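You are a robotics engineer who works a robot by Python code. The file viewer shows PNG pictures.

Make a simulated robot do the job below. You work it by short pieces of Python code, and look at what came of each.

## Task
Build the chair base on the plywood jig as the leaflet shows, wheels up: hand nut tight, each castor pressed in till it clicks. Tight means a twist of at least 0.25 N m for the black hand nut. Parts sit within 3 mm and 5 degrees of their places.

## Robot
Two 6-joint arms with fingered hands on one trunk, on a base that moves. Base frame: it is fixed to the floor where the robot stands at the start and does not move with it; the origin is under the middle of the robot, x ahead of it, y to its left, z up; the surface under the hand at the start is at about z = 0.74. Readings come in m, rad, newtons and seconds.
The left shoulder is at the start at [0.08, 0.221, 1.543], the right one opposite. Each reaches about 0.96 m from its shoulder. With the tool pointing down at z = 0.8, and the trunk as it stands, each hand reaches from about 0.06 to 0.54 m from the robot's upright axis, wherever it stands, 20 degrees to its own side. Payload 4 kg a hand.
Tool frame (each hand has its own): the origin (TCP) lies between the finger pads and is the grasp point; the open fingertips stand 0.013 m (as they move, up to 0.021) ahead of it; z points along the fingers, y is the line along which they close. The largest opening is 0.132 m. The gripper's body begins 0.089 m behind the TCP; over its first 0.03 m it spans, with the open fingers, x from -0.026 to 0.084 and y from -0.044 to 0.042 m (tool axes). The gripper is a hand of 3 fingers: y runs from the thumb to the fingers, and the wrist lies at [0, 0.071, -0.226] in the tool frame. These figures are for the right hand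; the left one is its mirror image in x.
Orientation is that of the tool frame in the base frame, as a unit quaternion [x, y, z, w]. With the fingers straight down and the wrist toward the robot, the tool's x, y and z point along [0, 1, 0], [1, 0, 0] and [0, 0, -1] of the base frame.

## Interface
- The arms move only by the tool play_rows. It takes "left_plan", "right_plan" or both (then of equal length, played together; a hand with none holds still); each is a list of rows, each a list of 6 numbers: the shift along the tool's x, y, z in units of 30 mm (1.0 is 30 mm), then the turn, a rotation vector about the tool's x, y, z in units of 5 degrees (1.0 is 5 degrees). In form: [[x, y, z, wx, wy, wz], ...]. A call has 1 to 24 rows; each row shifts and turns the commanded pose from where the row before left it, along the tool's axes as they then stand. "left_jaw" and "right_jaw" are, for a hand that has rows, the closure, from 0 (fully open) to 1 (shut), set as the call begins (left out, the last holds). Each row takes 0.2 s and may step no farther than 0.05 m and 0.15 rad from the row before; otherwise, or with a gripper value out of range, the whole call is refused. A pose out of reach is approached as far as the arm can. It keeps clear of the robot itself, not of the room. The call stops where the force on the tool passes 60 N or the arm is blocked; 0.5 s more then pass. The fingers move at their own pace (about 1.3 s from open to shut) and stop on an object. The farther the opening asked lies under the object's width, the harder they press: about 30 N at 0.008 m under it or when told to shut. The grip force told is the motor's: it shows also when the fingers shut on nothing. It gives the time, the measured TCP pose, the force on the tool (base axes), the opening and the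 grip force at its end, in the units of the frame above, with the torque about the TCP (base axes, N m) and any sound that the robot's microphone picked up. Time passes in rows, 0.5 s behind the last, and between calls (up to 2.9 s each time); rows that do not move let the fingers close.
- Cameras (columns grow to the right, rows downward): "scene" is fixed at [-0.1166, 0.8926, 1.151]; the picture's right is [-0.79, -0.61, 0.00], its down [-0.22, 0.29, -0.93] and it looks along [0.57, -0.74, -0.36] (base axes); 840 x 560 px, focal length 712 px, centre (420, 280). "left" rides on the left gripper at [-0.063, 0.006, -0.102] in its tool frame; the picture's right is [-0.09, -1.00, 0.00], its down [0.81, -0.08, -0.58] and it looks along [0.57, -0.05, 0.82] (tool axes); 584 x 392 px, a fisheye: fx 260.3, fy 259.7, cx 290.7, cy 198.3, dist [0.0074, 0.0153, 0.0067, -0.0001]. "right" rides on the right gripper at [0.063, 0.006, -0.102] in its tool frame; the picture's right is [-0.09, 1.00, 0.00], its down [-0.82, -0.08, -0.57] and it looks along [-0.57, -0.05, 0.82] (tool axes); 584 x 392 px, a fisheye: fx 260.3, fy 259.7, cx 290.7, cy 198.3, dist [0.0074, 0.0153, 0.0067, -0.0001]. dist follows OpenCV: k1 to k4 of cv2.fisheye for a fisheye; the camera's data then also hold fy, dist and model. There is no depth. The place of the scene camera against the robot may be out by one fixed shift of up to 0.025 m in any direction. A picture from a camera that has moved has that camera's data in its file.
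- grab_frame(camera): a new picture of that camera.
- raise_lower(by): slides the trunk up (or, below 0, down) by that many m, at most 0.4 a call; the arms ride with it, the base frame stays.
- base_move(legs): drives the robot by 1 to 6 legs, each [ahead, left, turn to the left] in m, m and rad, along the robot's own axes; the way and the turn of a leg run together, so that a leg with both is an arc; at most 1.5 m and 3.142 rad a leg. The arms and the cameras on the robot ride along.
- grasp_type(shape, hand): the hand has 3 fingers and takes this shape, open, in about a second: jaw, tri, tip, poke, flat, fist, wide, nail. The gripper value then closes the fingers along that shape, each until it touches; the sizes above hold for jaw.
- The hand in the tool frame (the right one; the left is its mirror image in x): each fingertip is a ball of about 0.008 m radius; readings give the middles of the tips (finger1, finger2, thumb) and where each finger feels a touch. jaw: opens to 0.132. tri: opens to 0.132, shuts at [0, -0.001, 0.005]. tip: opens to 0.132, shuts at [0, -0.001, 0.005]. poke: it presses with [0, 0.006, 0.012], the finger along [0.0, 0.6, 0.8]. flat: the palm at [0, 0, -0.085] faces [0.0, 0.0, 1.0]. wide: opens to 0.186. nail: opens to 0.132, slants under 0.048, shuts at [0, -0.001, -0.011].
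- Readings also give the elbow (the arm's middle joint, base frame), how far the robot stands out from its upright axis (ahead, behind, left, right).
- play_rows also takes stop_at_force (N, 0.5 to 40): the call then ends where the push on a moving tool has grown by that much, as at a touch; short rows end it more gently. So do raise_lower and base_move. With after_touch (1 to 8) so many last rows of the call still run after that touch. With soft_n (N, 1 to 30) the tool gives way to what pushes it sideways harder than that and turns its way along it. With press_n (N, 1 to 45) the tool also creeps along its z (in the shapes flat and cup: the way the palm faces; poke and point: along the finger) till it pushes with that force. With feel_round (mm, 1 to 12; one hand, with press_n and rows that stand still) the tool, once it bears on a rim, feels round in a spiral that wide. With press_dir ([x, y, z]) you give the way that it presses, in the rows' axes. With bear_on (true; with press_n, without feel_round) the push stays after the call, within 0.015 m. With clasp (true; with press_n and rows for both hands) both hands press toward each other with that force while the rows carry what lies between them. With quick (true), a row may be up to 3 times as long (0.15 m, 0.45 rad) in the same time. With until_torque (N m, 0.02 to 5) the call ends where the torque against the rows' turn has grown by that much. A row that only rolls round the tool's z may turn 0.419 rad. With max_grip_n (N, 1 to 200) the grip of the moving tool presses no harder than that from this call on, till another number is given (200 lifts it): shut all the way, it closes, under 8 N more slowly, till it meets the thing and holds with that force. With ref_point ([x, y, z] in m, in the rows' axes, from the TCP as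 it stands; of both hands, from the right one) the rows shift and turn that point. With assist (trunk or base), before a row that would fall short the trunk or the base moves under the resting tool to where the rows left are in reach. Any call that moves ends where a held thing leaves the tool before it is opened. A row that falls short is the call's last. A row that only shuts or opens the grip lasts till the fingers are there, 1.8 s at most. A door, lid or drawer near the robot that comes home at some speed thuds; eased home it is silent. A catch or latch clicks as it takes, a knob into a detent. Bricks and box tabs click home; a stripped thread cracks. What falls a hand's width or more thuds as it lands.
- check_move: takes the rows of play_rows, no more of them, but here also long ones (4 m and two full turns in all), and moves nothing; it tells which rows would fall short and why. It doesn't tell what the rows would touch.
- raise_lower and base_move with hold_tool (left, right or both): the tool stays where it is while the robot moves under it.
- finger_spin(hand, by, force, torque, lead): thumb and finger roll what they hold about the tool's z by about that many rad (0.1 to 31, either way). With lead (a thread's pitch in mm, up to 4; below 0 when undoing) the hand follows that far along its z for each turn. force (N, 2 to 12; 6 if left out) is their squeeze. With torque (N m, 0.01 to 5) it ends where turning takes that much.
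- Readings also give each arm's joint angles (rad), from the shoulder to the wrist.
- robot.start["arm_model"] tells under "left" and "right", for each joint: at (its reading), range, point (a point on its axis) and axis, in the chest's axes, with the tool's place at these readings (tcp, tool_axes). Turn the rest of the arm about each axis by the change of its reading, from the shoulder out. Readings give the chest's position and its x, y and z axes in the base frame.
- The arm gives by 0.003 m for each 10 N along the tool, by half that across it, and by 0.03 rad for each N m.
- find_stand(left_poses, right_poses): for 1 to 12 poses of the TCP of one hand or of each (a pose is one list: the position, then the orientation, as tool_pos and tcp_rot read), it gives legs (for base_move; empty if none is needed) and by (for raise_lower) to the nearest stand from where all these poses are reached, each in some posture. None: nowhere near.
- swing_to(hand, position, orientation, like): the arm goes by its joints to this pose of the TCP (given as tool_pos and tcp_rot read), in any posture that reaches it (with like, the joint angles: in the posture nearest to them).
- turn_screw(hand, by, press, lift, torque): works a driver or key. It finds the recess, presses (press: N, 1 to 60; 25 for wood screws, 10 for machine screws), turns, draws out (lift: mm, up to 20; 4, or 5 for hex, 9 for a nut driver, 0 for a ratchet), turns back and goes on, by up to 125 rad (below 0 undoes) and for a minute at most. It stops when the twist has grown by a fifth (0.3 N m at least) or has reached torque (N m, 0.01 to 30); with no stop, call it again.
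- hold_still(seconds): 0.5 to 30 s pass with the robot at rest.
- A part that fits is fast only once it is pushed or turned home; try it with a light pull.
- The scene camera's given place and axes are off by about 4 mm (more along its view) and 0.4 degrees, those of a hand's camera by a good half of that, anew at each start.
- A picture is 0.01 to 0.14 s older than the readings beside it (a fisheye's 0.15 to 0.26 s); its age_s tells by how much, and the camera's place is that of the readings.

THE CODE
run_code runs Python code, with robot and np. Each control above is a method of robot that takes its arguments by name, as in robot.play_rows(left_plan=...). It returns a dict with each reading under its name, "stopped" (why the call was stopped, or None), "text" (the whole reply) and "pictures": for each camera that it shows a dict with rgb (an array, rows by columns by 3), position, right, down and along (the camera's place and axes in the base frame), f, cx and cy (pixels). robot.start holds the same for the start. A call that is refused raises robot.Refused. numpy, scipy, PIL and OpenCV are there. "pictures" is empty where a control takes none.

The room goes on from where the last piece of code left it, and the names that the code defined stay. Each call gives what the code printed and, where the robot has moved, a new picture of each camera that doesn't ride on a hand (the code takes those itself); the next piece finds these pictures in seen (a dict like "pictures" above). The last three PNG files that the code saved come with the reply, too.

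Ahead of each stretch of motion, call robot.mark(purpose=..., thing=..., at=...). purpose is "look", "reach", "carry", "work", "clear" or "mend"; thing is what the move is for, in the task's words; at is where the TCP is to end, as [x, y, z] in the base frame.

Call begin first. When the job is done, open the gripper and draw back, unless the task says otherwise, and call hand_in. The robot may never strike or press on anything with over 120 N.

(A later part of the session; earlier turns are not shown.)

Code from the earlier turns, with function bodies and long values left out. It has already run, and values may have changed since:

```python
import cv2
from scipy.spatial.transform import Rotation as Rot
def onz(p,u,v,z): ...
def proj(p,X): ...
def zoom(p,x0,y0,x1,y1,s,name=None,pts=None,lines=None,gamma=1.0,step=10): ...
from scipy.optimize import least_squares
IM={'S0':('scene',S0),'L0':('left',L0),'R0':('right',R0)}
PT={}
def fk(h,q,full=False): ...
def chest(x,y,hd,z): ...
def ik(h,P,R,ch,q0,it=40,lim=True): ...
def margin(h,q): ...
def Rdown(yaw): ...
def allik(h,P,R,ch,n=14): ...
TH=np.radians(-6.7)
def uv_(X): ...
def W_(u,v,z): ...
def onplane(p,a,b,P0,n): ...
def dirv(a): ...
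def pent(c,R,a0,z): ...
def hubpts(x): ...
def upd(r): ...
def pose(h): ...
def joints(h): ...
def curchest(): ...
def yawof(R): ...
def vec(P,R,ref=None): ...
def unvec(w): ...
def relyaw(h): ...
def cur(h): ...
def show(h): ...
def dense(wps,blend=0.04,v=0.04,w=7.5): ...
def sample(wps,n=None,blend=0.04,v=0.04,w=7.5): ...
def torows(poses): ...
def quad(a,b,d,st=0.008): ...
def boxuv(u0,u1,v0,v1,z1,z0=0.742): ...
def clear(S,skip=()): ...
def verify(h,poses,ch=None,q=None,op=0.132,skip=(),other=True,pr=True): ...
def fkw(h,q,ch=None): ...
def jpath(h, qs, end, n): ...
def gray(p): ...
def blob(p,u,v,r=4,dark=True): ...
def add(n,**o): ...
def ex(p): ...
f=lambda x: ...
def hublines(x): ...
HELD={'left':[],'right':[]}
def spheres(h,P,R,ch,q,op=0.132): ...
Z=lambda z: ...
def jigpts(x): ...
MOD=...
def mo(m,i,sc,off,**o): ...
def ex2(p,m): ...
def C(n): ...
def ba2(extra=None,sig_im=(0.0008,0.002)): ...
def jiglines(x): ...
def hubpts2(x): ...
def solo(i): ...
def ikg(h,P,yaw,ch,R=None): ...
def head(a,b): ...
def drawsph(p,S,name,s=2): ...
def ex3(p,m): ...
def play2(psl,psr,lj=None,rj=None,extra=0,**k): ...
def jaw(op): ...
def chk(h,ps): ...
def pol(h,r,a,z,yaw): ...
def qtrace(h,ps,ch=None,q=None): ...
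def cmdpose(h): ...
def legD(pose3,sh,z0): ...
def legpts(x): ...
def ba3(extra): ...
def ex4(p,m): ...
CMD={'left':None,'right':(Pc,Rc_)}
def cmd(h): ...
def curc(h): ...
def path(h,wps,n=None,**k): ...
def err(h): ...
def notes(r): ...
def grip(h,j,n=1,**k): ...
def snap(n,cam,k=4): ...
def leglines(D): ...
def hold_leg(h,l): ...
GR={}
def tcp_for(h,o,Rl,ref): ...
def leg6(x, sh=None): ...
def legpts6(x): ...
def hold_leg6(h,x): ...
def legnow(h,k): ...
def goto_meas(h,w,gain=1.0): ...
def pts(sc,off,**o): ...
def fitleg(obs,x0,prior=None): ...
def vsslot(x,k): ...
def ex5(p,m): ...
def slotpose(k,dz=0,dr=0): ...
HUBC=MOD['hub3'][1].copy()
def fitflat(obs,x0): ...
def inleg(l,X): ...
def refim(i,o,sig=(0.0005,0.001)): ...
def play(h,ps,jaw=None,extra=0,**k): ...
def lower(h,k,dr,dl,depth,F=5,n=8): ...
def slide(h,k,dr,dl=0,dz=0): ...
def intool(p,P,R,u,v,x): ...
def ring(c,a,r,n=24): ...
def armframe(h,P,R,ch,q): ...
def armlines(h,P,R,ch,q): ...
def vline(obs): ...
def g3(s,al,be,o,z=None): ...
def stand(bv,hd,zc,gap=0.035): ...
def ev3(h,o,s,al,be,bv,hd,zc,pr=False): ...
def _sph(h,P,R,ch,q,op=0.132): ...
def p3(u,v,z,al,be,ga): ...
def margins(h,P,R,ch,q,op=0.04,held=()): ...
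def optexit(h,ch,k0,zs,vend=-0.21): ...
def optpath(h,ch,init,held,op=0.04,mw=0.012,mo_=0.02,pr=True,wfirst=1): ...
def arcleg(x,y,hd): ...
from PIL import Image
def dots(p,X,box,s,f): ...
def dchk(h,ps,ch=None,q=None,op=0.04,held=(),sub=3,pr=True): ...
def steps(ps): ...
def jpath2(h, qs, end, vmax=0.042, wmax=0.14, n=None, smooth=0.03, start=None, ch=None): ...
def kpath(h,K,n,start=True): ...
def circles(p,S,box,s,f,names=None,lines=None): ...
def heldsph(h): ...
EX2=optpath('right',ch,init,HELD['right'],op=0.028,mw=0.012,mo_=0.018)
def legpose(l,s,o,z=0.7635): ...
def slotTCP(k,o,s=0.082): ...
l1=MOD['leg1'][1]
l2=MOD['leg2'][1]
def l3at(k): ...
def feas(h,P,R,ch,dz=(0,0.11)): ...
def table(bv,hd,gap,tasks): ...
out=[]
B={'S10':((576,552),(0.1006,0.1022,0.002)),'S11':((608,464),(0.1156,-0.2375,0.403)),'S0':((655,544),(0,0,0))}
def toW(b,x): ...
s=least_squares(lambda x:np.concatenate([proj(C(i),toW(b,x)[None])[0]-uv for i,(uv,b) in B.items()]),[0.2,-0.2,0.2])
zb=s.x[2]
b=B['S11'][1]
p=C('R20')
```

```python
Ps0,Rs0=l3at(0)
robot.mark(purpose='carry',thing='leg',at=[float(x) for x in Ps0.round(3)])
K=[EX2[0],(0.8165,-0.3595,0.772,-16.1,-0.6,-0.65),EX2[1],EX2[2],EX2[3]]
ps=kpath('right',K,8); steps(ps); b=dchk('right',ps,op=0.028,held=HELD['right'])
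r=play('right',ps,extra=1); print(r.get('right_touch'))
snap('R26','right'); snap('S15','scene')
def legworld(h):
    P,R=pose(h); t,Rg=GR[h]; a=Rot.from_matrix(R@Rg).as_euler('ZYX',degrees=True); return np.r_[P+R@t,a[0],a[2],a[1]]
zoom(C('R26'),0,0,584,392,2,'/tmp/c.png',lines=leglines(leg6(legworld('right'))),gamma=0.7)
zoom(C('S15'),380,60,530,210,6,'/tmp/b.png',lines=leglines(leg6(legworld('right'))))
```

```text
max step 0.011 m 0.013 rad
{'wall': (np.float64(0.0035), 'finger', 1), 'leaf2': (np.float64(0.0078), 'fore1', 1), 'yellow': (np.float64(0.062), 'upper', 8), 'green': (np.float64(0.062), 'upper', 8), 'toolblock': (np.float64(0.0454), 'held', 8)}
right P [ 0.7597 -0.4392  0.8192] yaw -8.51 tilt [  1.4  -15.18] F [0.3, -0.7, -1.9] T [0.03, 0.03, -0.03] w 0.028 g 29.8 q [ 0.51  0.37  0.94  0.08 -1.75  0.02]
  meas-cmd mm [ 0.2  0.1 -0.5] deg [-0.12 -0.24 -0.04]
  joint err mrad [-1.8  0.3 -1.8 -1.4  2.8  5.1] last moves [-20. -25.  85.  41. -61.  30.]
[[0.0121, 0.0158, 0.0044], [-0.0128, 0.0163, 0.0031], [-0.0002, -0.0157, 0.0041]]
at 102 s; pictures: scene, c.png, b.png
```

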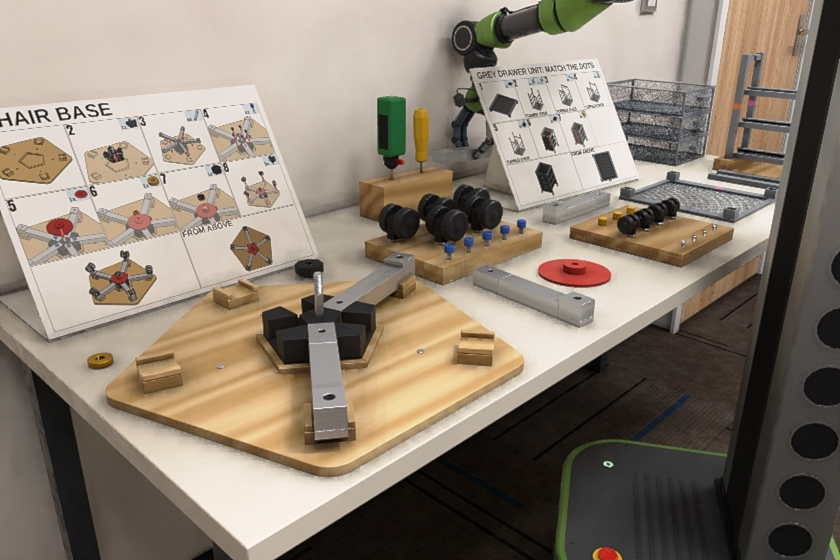

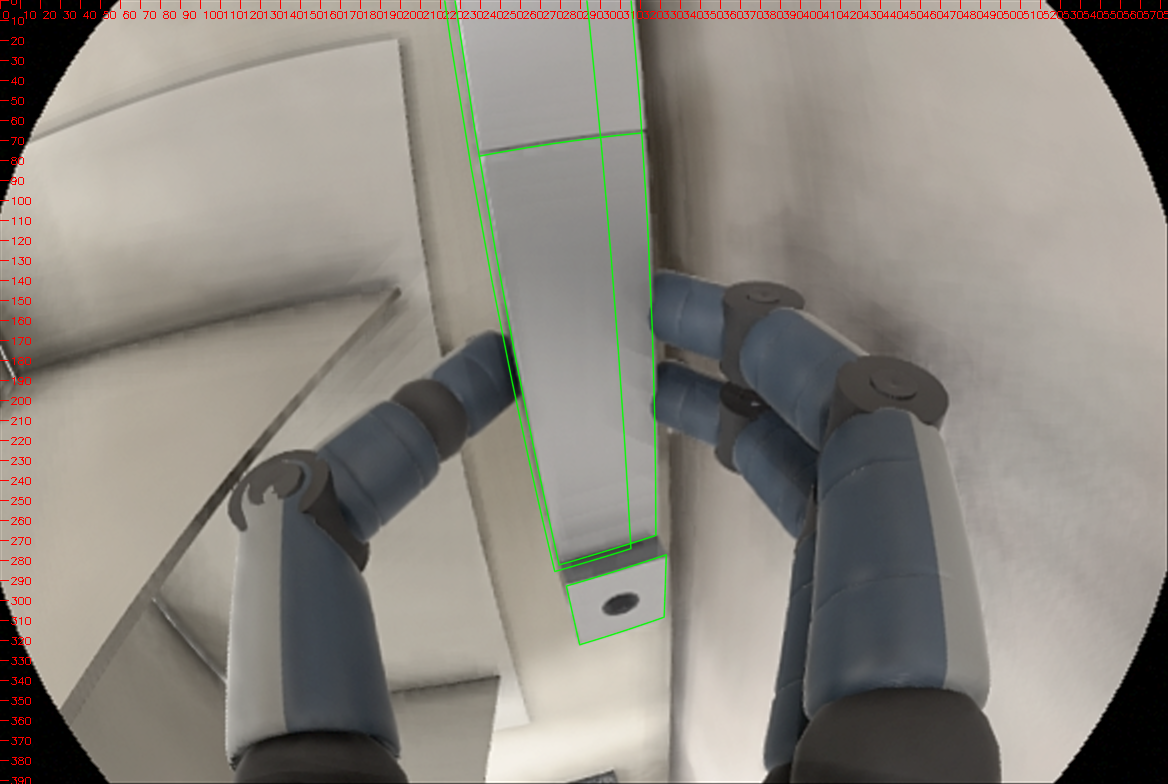

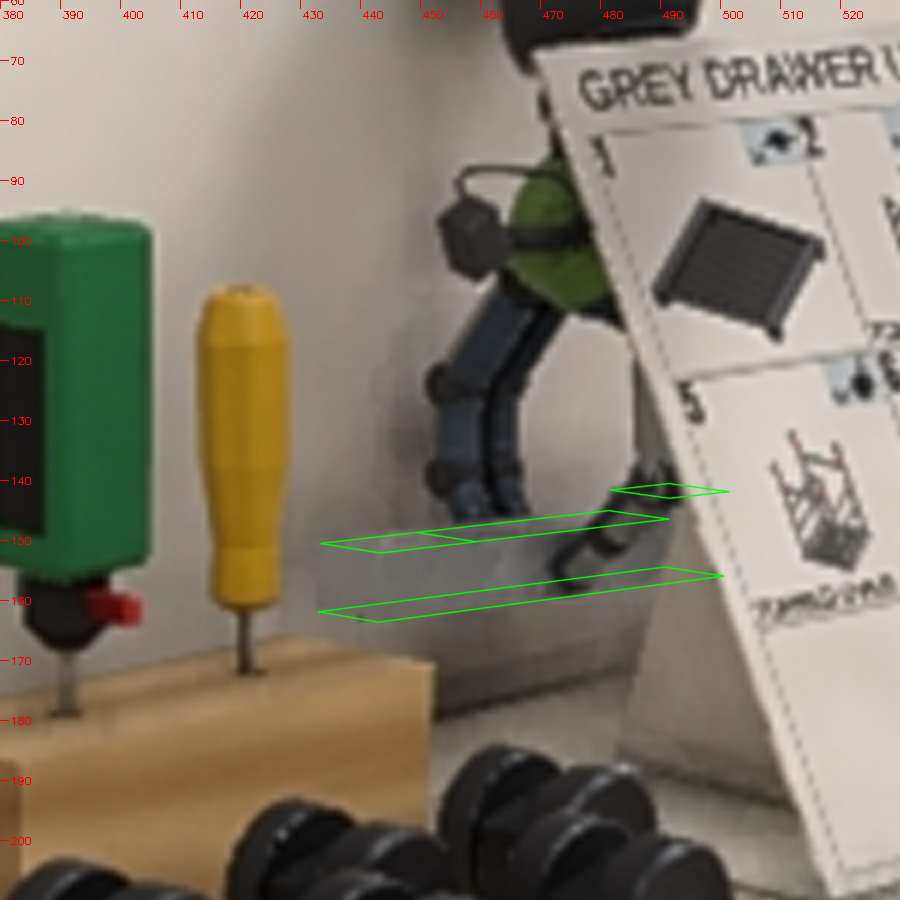

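```python
ch=curchest(); zc=ch[0][2]
bB=W_(0.078,0.2,0); hB=np.radians(20)+TH; chB=chest(bB[0]+0.003,bB[1]+0.002,hB,zc)
print([round(feas(*a)[0],2) for a in[('right',*l3at(0),chB,(0,0.06)),('right',*legpose(l2,0.082,90),chB,(0,0.13)),('right',*slotTCP(3,90),chB,(0,0.09)),('left',*legpose(l1,0.082,90),chB,(0,0.05)),('left',*slotTCP(1,90),chB,(0,0.09))]])
for dz in(0,0.03,0.1,0.13,0.15): print(dz,ikg('right',Ps0+Z(dz),yawof(Rs0),chB,Rs0))
ps=kpath('right',list(EX2[3:]),20); steps(ps); b=dchk('right',ps,op=0.028,held=HELD['right']); verify('right',ps,op=0.028)
```

```text
[np.float64(0.26), np.float64(0.24), np.float64(0.73), np.float64(0.12), np.float64(0.68)]
0 (array([-0.5806,  0.406 ,  0.7698, -0.234 , -1.5173, -0.5786]), np.float64(2.2569032810240954e-06), np.float64(36.51362934453195))
0.03 (array([-0.5806,  0.3502,  0.9534, -0.2343, -1.6415, -0.6083]), np.float64(4.199907781897596e-07), np.float64(36.51362934453195))
0.1 (array([-0.5805,  0.29  ,  1.2525, -0.2451, -1.8736, -0.666 ]), np.float64(2.418991628702712e-07), np.float64(36.51362934453195))
0.13 (array([-0.5804,  0.2819,  1.3515, -0.2532, -1.9618, -0.6899]), np.float64(3.8123000579684555e-07), np.float64(36.51362934453195))
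0.15 (array([-0.5804,  0.281 ,  1.4109, -0.2598, -2.0184, -0.7062]), np.float64(5.483844709071258e-07), np.float64(36.51362934453195))
max step 0.020 m 0.056 rad
{'wall': (np.float64(0.0095), 'finger', 5), 'leaf2': (np.float64(0.0107), 'palm', 6), 'yellow': (np.float64(0.015), 'cam', 8), 'green': (np.float64(0.0167), 'held', 14), 'toolblock': (np.float64(0.0152), 'held', 4)}
right 20 rows; ikerr 0.0000 margin (0.07, 4, 13) dq 0.08 clear (0.011, 'leaf2', 'palm', 6) other arm 0.328 qend [-0.04  0.16  1.77  0.06 -1.94  0.6 ]
at 102 s; pictures: none, as the robot has not moved
```

```python
ps1=kpath('right',list(EX2[3:]),22)
qe=qtrace('right',ps1)[-1]
qC=ikg('right',Ps0+Z(0.125),yawof(Rs0),chB,Rs0)[0]; print(qC)
PC,RC=fkw('right',qC); print(uv_(PC),vec(PC,RC))
km=(0.66,-0.10,1.01,-36,0,15); qm,e,m=margins('right',*p3(*km),ch,qe); qm[4]=-1.94; print(qm)
ps2=jpath2('right',[qm,qC],(PC,RC),start=(qe,ps1[-1])); steps(ps2)
q_,em,mm,wo=verify('right',ps2,q=qe,op=0.028); b=dchk('right',ps2,q=qe,op=0.028,held=HELD['right'])
for P,R in ps2: print(uv_(P).round(3),vec(P,R)[3:].round(0))
```

```text
[-0.5805  0.2826  1.3359 -0.2517 -1.9474 -0.6859]
[0.5425 0.056  0.9097] [ 0.5454 -0.0077  0.9097 92.5414 16.5023  0.9945]
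[-0.3229  0.0499  1.8904 -0.0838 -1.94    0.6003]
max step 0.040 m 0.134 rad
right 16 rows; ikerr 0.0000 margin (0.06, 4, 6) dq 0.12 clear (0.023, 'green', 'held', 0) other arm 0.318 qend [-0.58  0.28  1.34 -0.25 -1.95 -0.69]
{'wall': (np.float64(0.0725), 'ftip', 1), 'leaf2': (np.float64(0.0337), 'held', 1), 'yellow': (np.float64(0.0504), 'thumb', 1), 'green': (np.float64(0.0233), 'held', 1), 'toolblock': (np.float64(0.062), 'upper', 16)}
[ 0.769 -0.134  1.014] [ -8.  -3. -38.]
[ 0.754 -0.124  1.015] [ -6.  -2. -39.]
[ 0.726 -0.104  1.017] [ -1.  -1. -40.]
[ 0.693 -0.082  1.018] [  5.   1. -42.]
[ 0.671 -0.055  1.017] [ 13.   3. -43.]
[ 0.657 -0.035  1.01 ] [ 21.   7. -42.]
[ 0.646 -0.018  1.001] [ 29.  10. -40.]
[ 0.634 -0.003  0.991] [ 37.  13. -37.]
[0.623 0.011 0.98 ] [ 44.  16. -34.]
[0.611 0.022 0.969] [ 52.  18. -30.]
[0.6   0.032 0.957] [ 59.  19. -25.]
[0.588 0.041 0.946] [ 66.  20. -20.]
[0.576 0.047 0.936] [ 73.  20. -15.]
[0.565 0.052 0.926] [ 79.  19. -10.]
[0.554 0.055 0.918] [86. 18. -5.]
[0.546 0.056 0.912] [90. 17. -1.]
[0.543 0.056 0.91 ] [93. 17.  1.]
at 102 s; pictures: none, as the robot has not moved
```

```python
r=play('right',ps1)
ok=(not r['stopped']) and abs(r['right_gripper_width']-0.028)<0.002 and np.linalg.norm(r['right_force'])<4
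if ok:
    ps2[0]=cmd('right'); r=play('right',ps2); ok=(not r['stopped']) and abs(r['right_gripper_width']-0.028)<0.002
if ok:
    lg=[float(x) for x in arcleg(bB[0],bB[1],hB)]; print(lg)
    r=upd(robot.base_move(legs=[lg])); print(r['stopped'],r['robot x, y, heading'],r['chest position']); CMD.update(left=None,right=None); show('right'); show('left')
snap('R27','right'); snap('S16','scene')
zoom(C('R27'),0,0,584,392,2,'/tmp/c.png',lines=leglines(leg6(legworld('right'))),gamma=0.8)
```

```text
right P [ 0.7487 -0.2236  1.0143] yaw -8.22 tilt [ -2.77 -37.42] F [-0.2, 0.0, -1.7] T [-0.01, 0.02, -0.02] w 0.028 g 30.2 q [-0.04  0.15  1.78  0.06 -1.94  0.6 ]
  meas-cmd mm [ 0.7 -0.5  0.5] deg [0.13 0.27 0.1 ]
  joint err mrad [ 4.   1.5 -0.   3.7 -2.2 -5.8] last moves [-56. -99. 145.  -7.  -5.  43.]
right P [ 0.5453 -0.0073  0.9098] yaw 92.43 tilt [16.31  0.81] F [0.4, -0.5, -2.1] T [0.02, 0.02, 0.03] w 0.0282 g 30.2 q [-0.58  0.27  1.36 -0.26 -1.96 -0.69]
  meas-cmd mm [-0.1  0.4  0.1] deg [-0.11 -0.19 -0.19]
  joint err mrad [-2.5  1.7 -2.2 -2.7 -2.   4.6] last moves [  -9.   60. -126.  -11.   -1. -254.]
[0.1194, 0.4108, -0.1709]
None [0.1036, 0.1911, 0.233] [0.1035, 0.1985, 1.5161]
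right P [0.561  0.3446 0.9098] yaw 82.47 tilt [16.34 -2.  ] F [0.5, 0.2, -1.3] T [-0.01, 0.0, -0.03] w 0.0282 g 29.9 q [-0.58  0.27  1.36 -0.26 -1.96 -0.69]
left P [0.4198 1.1866 1.4123] yaw 17.52 tilt [ 48.2  -23.97] F [0.2, 0.0, -0.1] T [0.01, -0.03, 0.01] w 0.1317 g 0.0 q [ 0.92  1.17  1.08 -0.48 -1.78 -0.82]
at 114 s; pictures: scene, c.png
```

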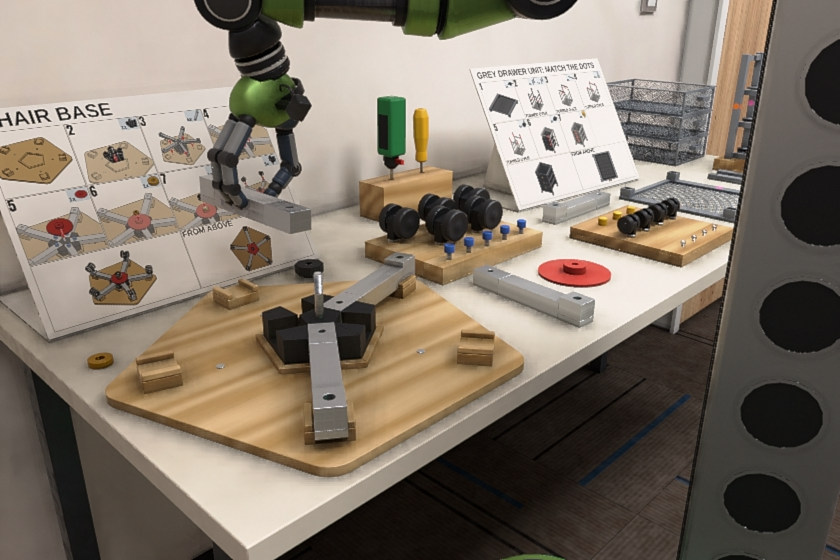

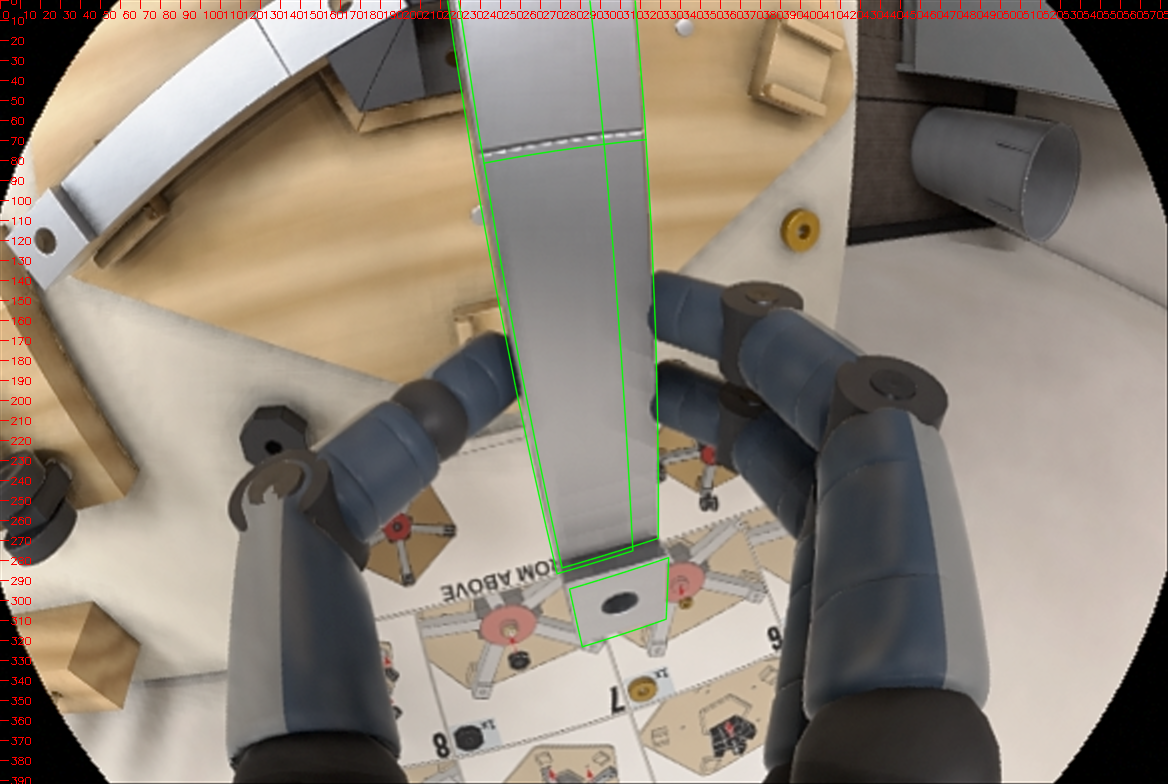

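```python
def shift(a,b,box):
    x0,y0,x1,y1=box; A=gray(C(a))[y0:y1,x0:x1].astype(np.float32); B_=gray(C(b))[y0:y1,x0:x1].astype(np.float32)
    return np.round(cv2.phaseCorrelate(A,B_,cv2.createHanningWindow(A.shape[::-1],cv2.CV_32F))[0],2)
print('leaflet',shift('S11','S16',(480,60,620,200)),'drivers',shift('S11','S16',(365,90,440,185)))
w=tcp_for('right',*slotpose(0,0.031,0.001),cur('right')[3]); print(w)
ps=path('right',[w],n=7); steps(ps); verify('right',ps,op=0.028,skip=('hub',))
r=play('right',ps,extra=1); legnow('right',0)
snap('R28','right'); snap('S17','scene'); x0=legworld('right')
zoom(C('R28'),0,0,584,392,2,'/tmp/c.png',lines=leglines(leg6(x0)),gamma=0.8)
zoom(C('S17'),190,220,350,340,7,'/tmp/b.png',lines=leglines(leg6(x0)),gamma=0.7)
zoom(C('S17'),190,220,350,340,7,'/tmp/a.png',gamma=0.7)
```

```text
leaflet [0.46 0.01] drivers [ 0.54 -0.06]
[ 0.5625  0.3413  0.8171 82.6833 16.518  -1.9971]
max step 0.017 m 0.001 rad
right 7 rows; ikerr 0.0000 margin (0.08, 4, 1) dq 0.07 clear (0.019, 'stud', 'held', 4) other arm 0.314 qend [-0.57  0.34  0.98 -0.24 -1.65 -0.62]
right P [0.5625 0.3425 0.8179] yaw 82.47 tilt [16.23 -1.99] F [-0.3, -0.5, -2.3] T [-0.02, 0.0, 0.0] w 0.0282 g 29.5 q [-0.57  0.32  1.01 -0.24 -1.66 -0.62]
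  meas-cmd mm [0.  1.2 0.8] deg [-0.21 -0.29  0.01]
  joint err mrad [-2.9  5.7 -6.1 -0.4 -5.5  5.8] last moves [   4.   33. -158.    3.  124.   25.]
  leg vs slot: radial 0.9 lateral 1.4 up 31.8 | cradle end lateral 0.8 up 31.7 | yaw -0.21 pitch 0.03 roll -0.29
at 116 s; pictures: scene, c.png, b.png, a.png
```

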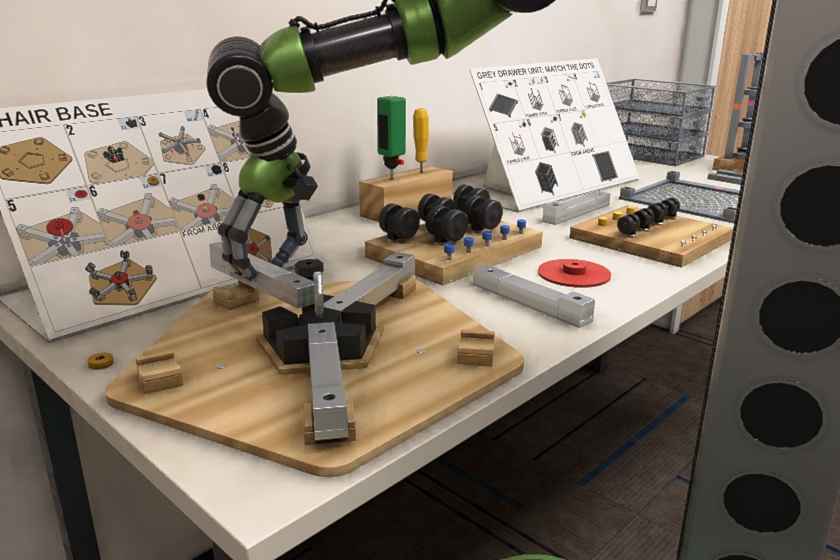

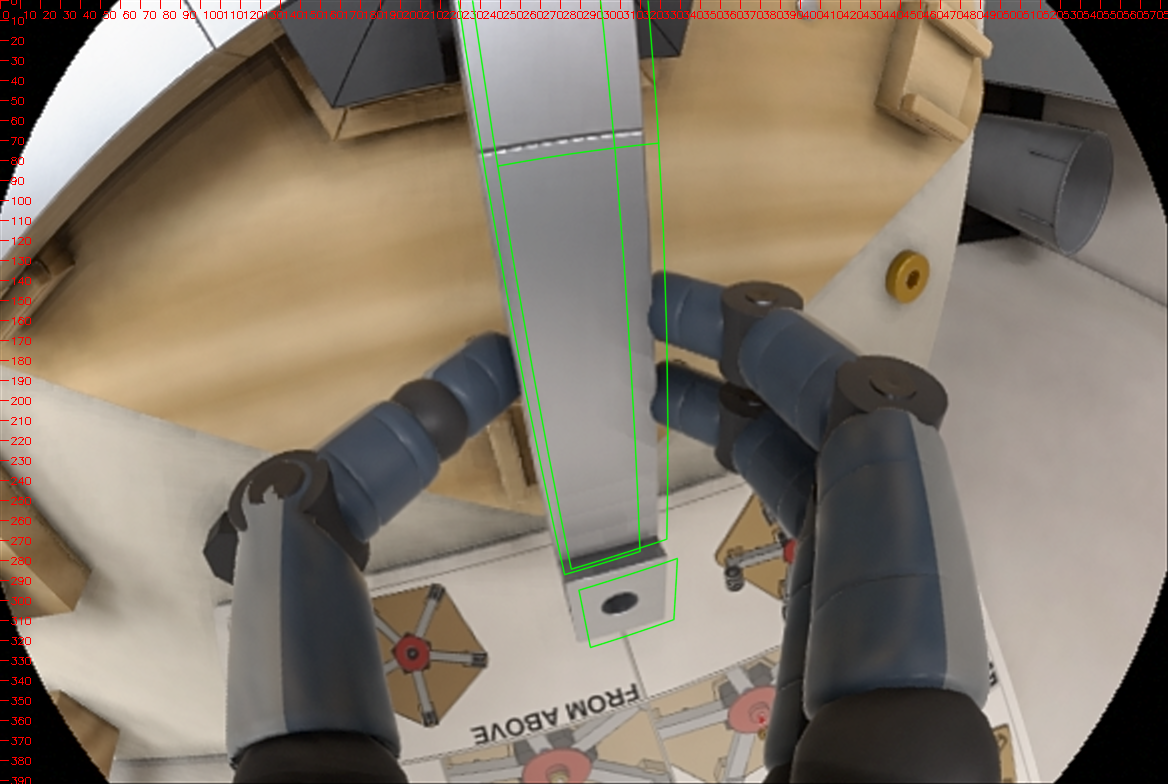

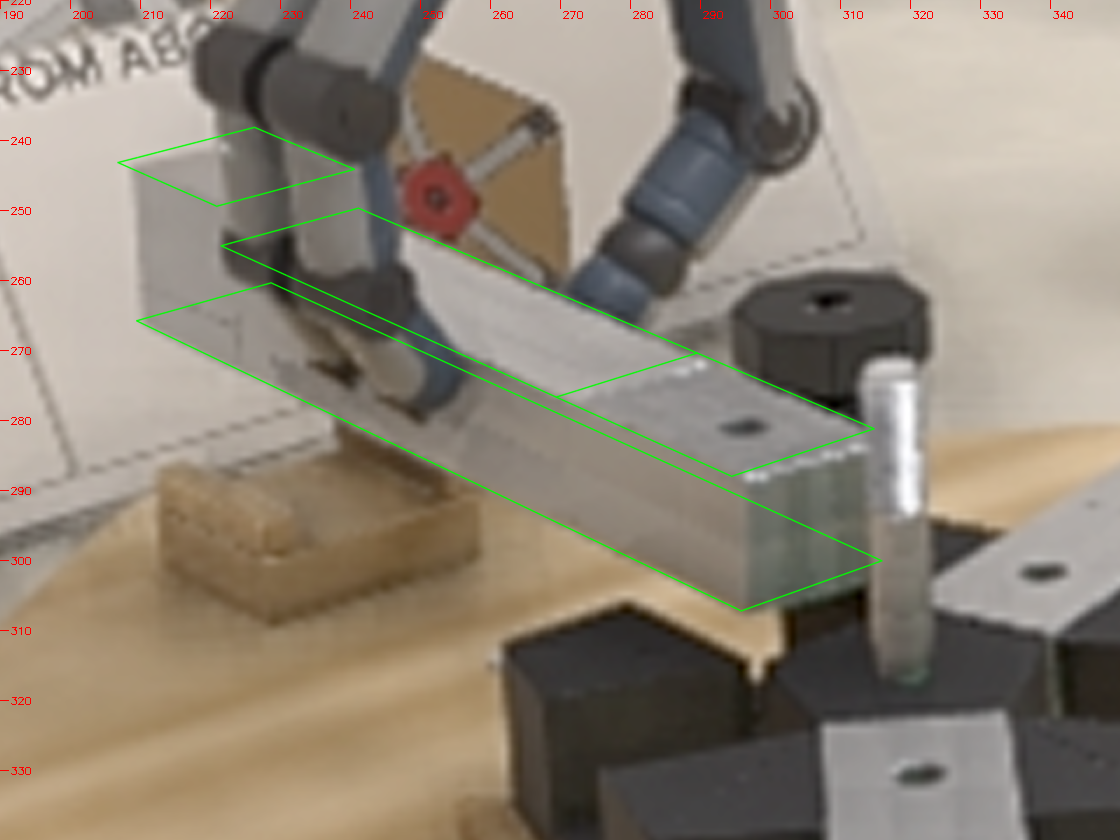

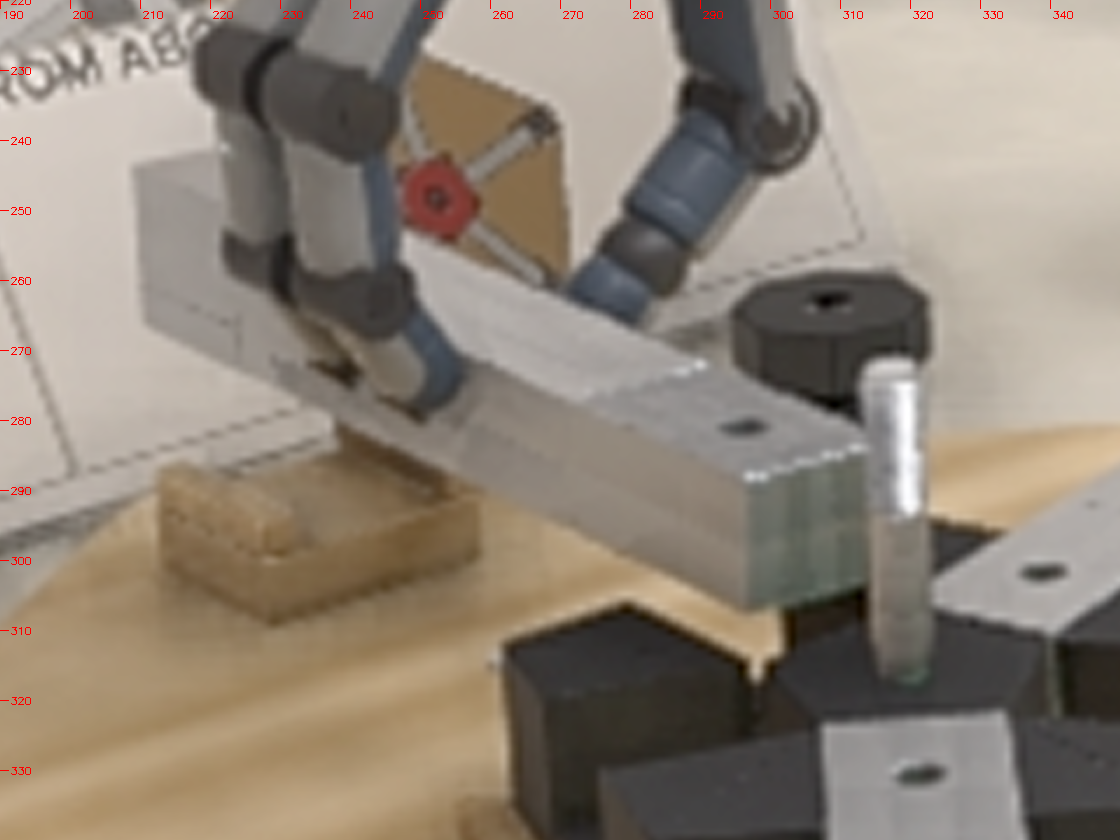

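```python
def tcpfrom(i):
    h,p=IM[i]; sx=1 if h=='right' else -1
    A=np.array([[-0.09*1,sx*1.0,0],[-0.82*sx,-0.08,-0.57],[-0.57*sx,-0.05,0.82]]) if h=='right' else np.array([[-0.09,-1.0,0],[0.81,-0.08,-0.58],[0.57,-0.05,0.82]])
    return p['position']
P,R=pose('right'); 
for i in('R28',): print(R.T@(IM[i][1]['position']-P))
p=C('R28'); D={**jigpts(MOD['jig'][1]),**hubpts(HUBC),'washer':PT['washer']}
def label(p,D,box,s,f,gamma=0.7):
    im=zoom(p,*box,s,gamma=gamma)
    for n,X in D.items():
        u,v=proj(p,np.array(X)[None])[0]
        if box[0]<u<box[2] and box[1]<v<box[3]:
            c=(int(round((u-box[0])*s)),int(round((v-box[1])*s))); cv2.drawMarker(im,c,(0,255,0),cv2.MARKER_CROSS,7,1); cv2.putText(im,n,(c[0]+4,c[1]-4),0,0.4,(255,0,255),1)
    Image.fromarray(im).save(f)
label(p,D,(120,0,360,100),5,'/tmp/a.png',0.55); label(p,D,(400,0,520,170),6,'/tmp/b.png'); label(p,D,(220,190,350,330),7,'/tmp/c.png')
```

```text
[ 0.064   0.0035 -0.102 ]
at 116 s; pictures: a.png, b.png, c.png
```

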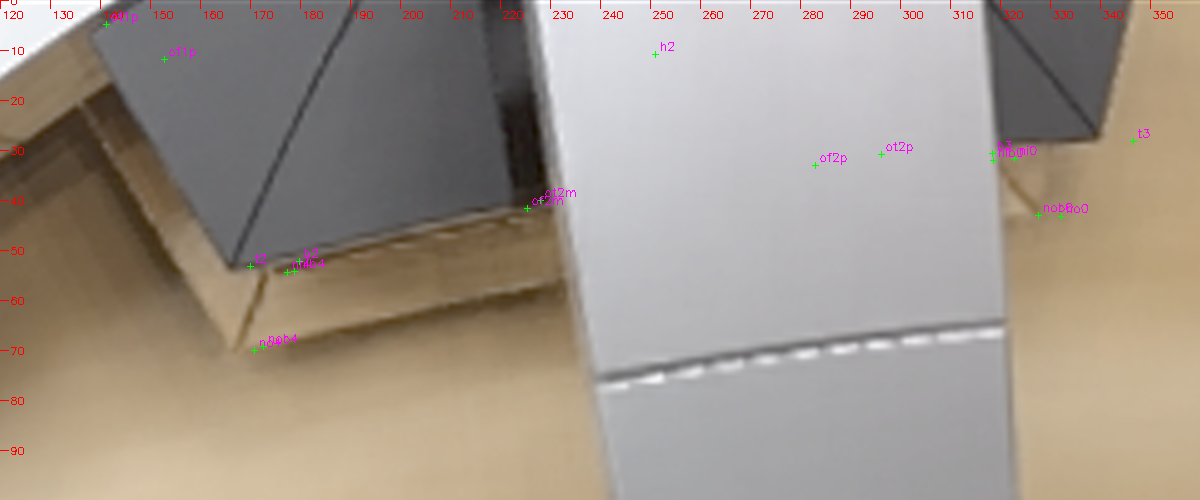

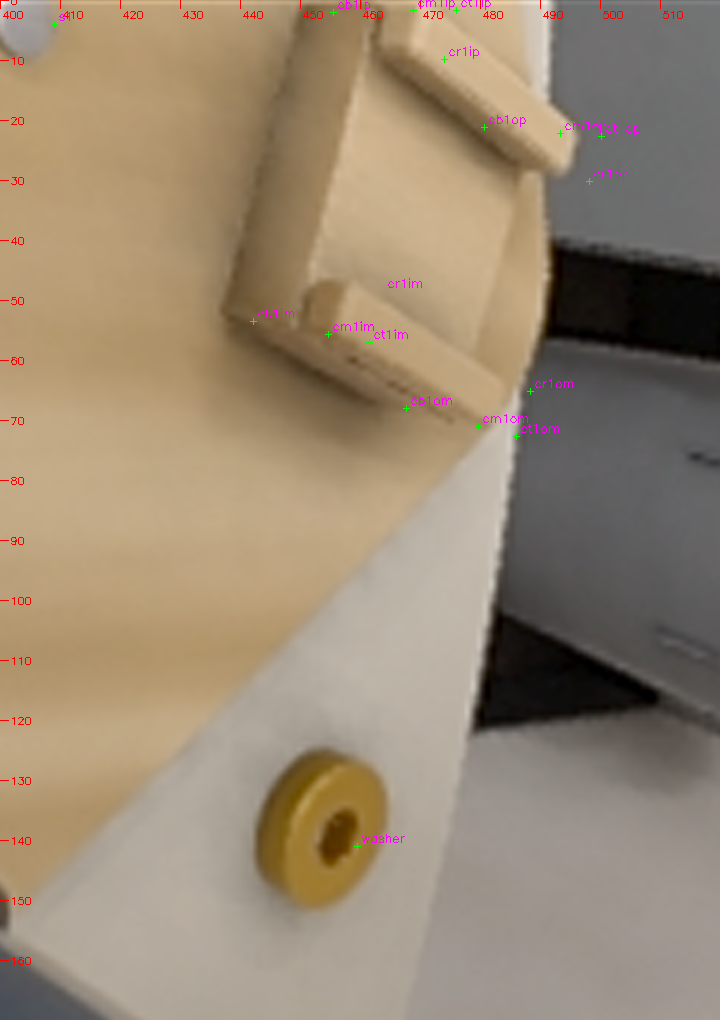

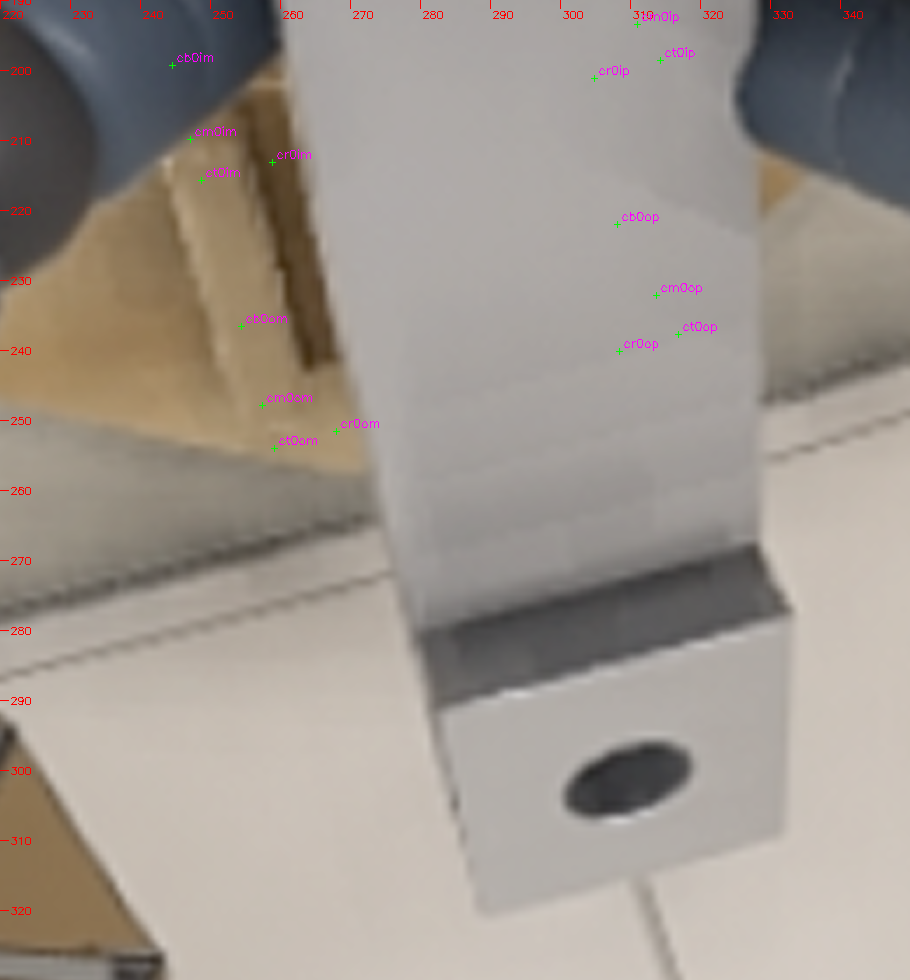

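```python
o={**pts(5,(120,0),t2=(232,268),no4=(235,352),ot2m=(514,205),t3=(1101,139),no0=(1042,216)),**pts(6,(400,0),washer=(339,838),cb1im=(223,313))}
refim('R28',o,sig=(0.002,0.003))
oh={**pts(5,(120,0),sem=(594,382),sep=(1004,322)),**pts(7,(220,190),soc=(628,781),stm=(438,709),stp=(793,611),otm=(483,917),otp=(787,835),slm=(418,632),slp=(758,544))}
osn=pts(7,(190,220),pin=(741,427),itp=(746,479),ibp=(750,611),otp=(133,169),obp=(145,322))
x=fitleg({'R28':oh,'S17':osn},x0); vsslot(x,0)
x1=fitleg({'R28':oh},x0); vsslot(x1,0)
```

```text
R28 [ 2.4  1.  -1.4 -0.1  1.5  2.5] [-0.3  0.3  0.6  0.   0.1 -0.4  0.2  0.1 -1.3 -0.3 -0.2  0.1  0.7  0.3]
leg [ 0.4824  0.3529  0.8022 -7.5469  1.4489 -0.4   ] res [-0.  -0.9 -1.4  0.3  0.  -1.4 -0.2  0.  -0.6 -1.2  0.8  0.4 -0.6 -1.9 -0.9  0.9 -0.3 -1.6  0.3 -2.1 -1.8 -0.9 -1.3  0.9 -1.8 -6.9 -1.2 -3.8]
  radial -1.4 lateral 1.6 up 31.9 yaw -0.37 roll,pitch [ 1.45 -0.4 ]
leg [ 0.4825  0.3534  0.8026 -7.4818  2.877  -0.3643] res [ 0.  -0.6 -0.1  0.7  0.1 -0.6 -0.5 -0.1 -0.1  0.5  0.6  0.1 -0.1 -0.4 -0.6  0.6  0.8 -0.1]
  radial -1.4 lateral 2.1 up 32.2 yaw -0.30 roll,pitch [ 2.88 -0.36]
at 116 s; pictures: none, as the robot has not moved
```

```python
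xx=x.copy(); xx[4]=2.0; xx[5]=-0.1; hold_leg6('right',xx); HELD['right']=heldsph('right')
w=tcp_for('right',*slotpose(0,0.0265,0.001),cur('right')[3]); print(w,curc('right'))
w[:3]-=0.5*(pose('right')[0]-cmd('right')[0])
r=play('right',path('right',[w],n=2),extra=1); legnow('right',0)
snap('R29','right'); snap('S18','scene'); x0=legworld('right'); P,R=pose('right'); print(R.T@(IM['R29'][1]['position']-P))
p=C('R29'); label(p,D,(120,0,360,100),5,'/tmp/a.png',0.55); label(p,D,(400,0,520,170),6,'/tmp/b.png')
zoom(C('S18'),190,220,350,340,7,'/tmp/c.png',gamma=0.7)
```

```text
[ 0.5648  0.3417  0.8124 82.82   14.2671 -1.5395] [ 0.5625  0.3413  0.8171 82.6833 16.518  -1.9971]
right P [0.5647 0.3418 0.8112] yaw 82.83 tilt [14.18 -1.58] F [-0.2, -0.6, -2.9] T [-0.04, 0.01, -0.03] w 0.0282 g 30.6 q [-0.58  0.36  0.93 -0.26 -1.66 -0.61]
  meas-cmd mm [-0.1  0.7 -0.8] deg [ 0.01 -0.09 -0.04]
  joint err mrad [-1.9  3.4 -7.8 -0.8  3.1  3. ] last moves [ -7.  42. -81. -19.   3.  11.]
  leg vs slot: radial 0.9 lateral 0.0 up 25.2 | cradle end lateral 0.1 up 25.4 | yaw 0.01 pitch -0.05 roll -0.08
[ 0.0638  0.0049 -0.103 ]
at 117 s; pictures: scene, a.png, b.png, c.png
```

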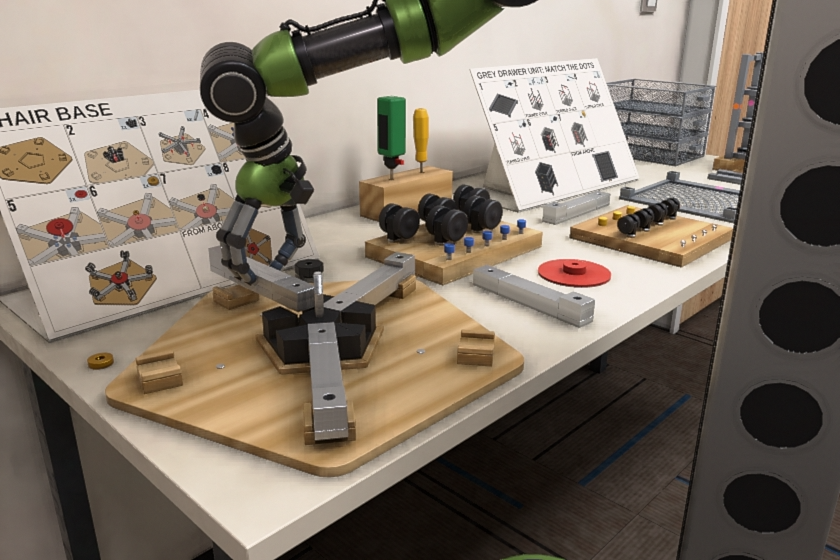

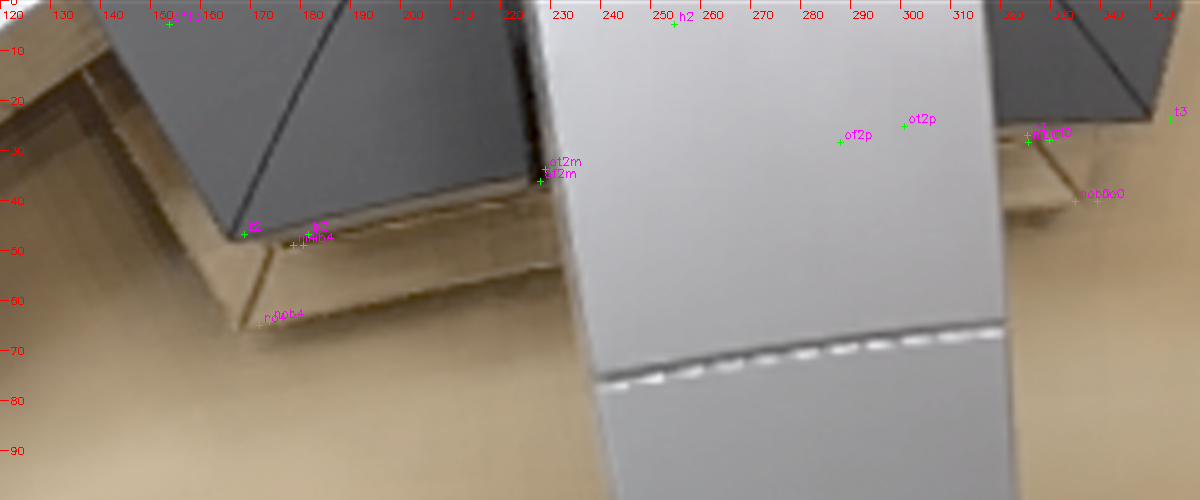

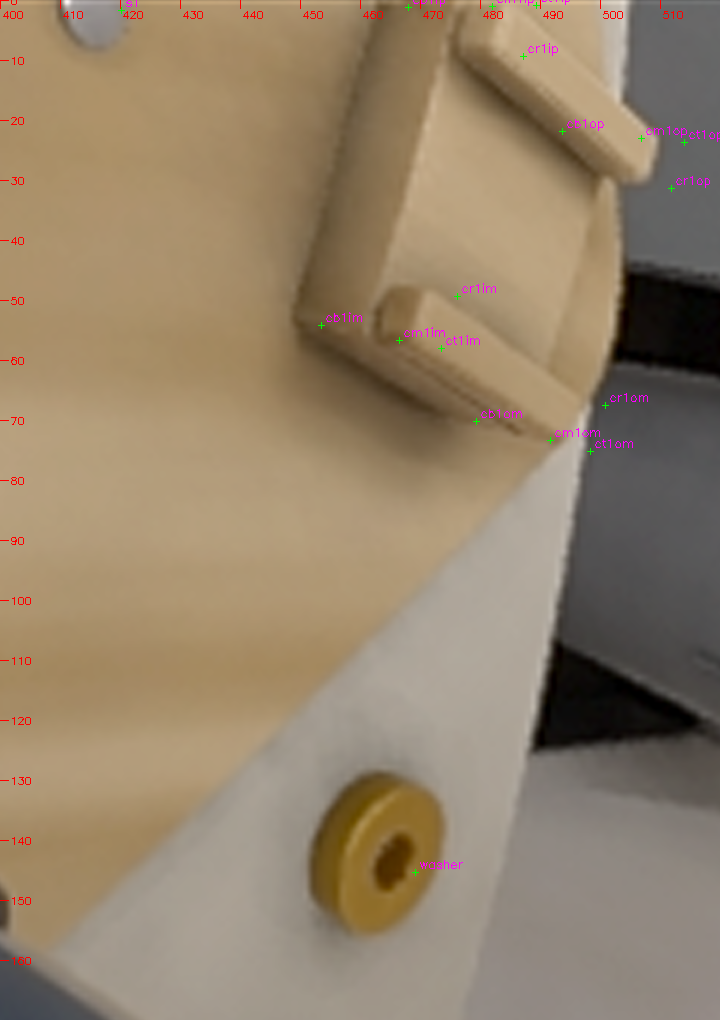

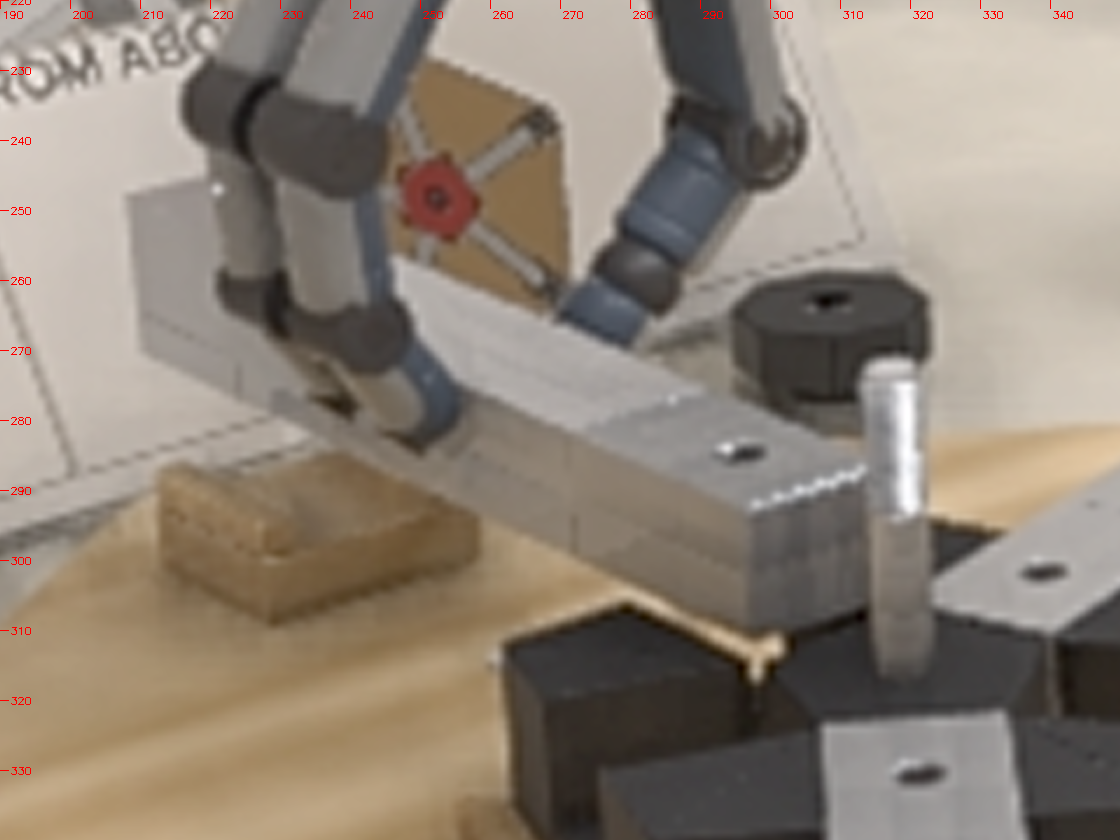

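```python
o={**pts(5,(120,0),t2=(232,239),no4=(239,331),ot2m=(529,173),t3=(1153,121),no0=(1081,203)),**pts(6,(400,0),washer=(393,862),cb1im=(296,319))}
refim('R29',o,sig=(0.002,0.003))
osn=pts(7,(190,220),pin=(740,452),itp=(747,506),ibp=(751,636),otp=(127,196),obp=(141,350))
x=fitleg({'R29':oh,'S18':osn},x0); vsslot(x,0)
x1=fitleg({'R29':oh},x0); vsslot(x1,0)
```

```text
R29 [ 0.3  0.1 -0.8 -1.1  8.1  6.3] [-0.3  0.2  1.2 -0.4  0.1  0.1 -0.4 -0.2 -0.4 -0.3  0.4  0.4  0.4  0.3]
leg [ 0.484   0.3513  0.7965 -6.931   0.2898 -0.0867] res [-0.4 -0.6 -0.2  0.4 -0.1 -1.3 -0.4  0.1 -0.4 -0.5  0.6 -0.1 -0.6 -1.7 -0.9  0.8  0.  -1.   0.4 -1.5 -1.9 -0.6 -0.   1.4 -2.2 -3.8 -0.9 -1.9]
  radial 0.4 lateral 0.2 up 26.2 yaw 0.25 roll,pitch [ 0.29 -0.09]
leg [ 0.4843  0.3517  0.7959 -6.9284  1.1685 -0.3918] res [ 0.  -0.6 -0.1  0.7  0.1 -0.6 -0.5 -0.1 -0.1  0.5  0.6  0.1 -0.1 -0.4 -0.6  0.6  0.8 -0.1]
  radial 0.7 lateral 0.7 up 25.6 yaw 0.25 roll,pitch [ 1.17 -0.39]
at 117 s; pictures: none, as the robot has not moved
```

```python
xx=(x+x1)/2; hold_leg6('right',xx)
d,e,a=lower('right',0,0.0003,-0.0004,0.029)
snap('R30','right'); snap('S19','scene'); x0=legworld('right')
p=C('R30'); label(p,D,(100,0,400,100),4,'/tmp/a.png',0.55); label(p,D,(420,0,560,190),5,'/tmp/b.png')
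zoom(C('S19'),190,240,350,360,7,'/tmp/c.png',gamma=0.7)
```

```text
STOPPED stopped in row 9 (right hand): the force on the tool changed by as much as was asked; the commanded pose now lies on the row's line, as far along as the tool got
  >> stopped in row 9 (right hand): the force on the tool changed by as much as was asked; the commanded pose now lies on the row's line, as far along as the tool got
right P [0.566  0.3405 0.7875] yaw 82.83 tilt [14.07 -1.46] F [0.4, -0.3, -0.2] T [-0.03, -0.02, 0.0] w 0.0279 g 30.3 q [-0.58  0.41  0.77 -0.26 -1.56 -0.58]
  leg vs slot: radial 2.0 lateral -0.7 up 2.3 | cradle end lateral -0.1 up 2.7 | yaw 0.26 pitch -0.13 roll 0.61
at 120 s; pictures: scene, a.png, b.png, c.png
```

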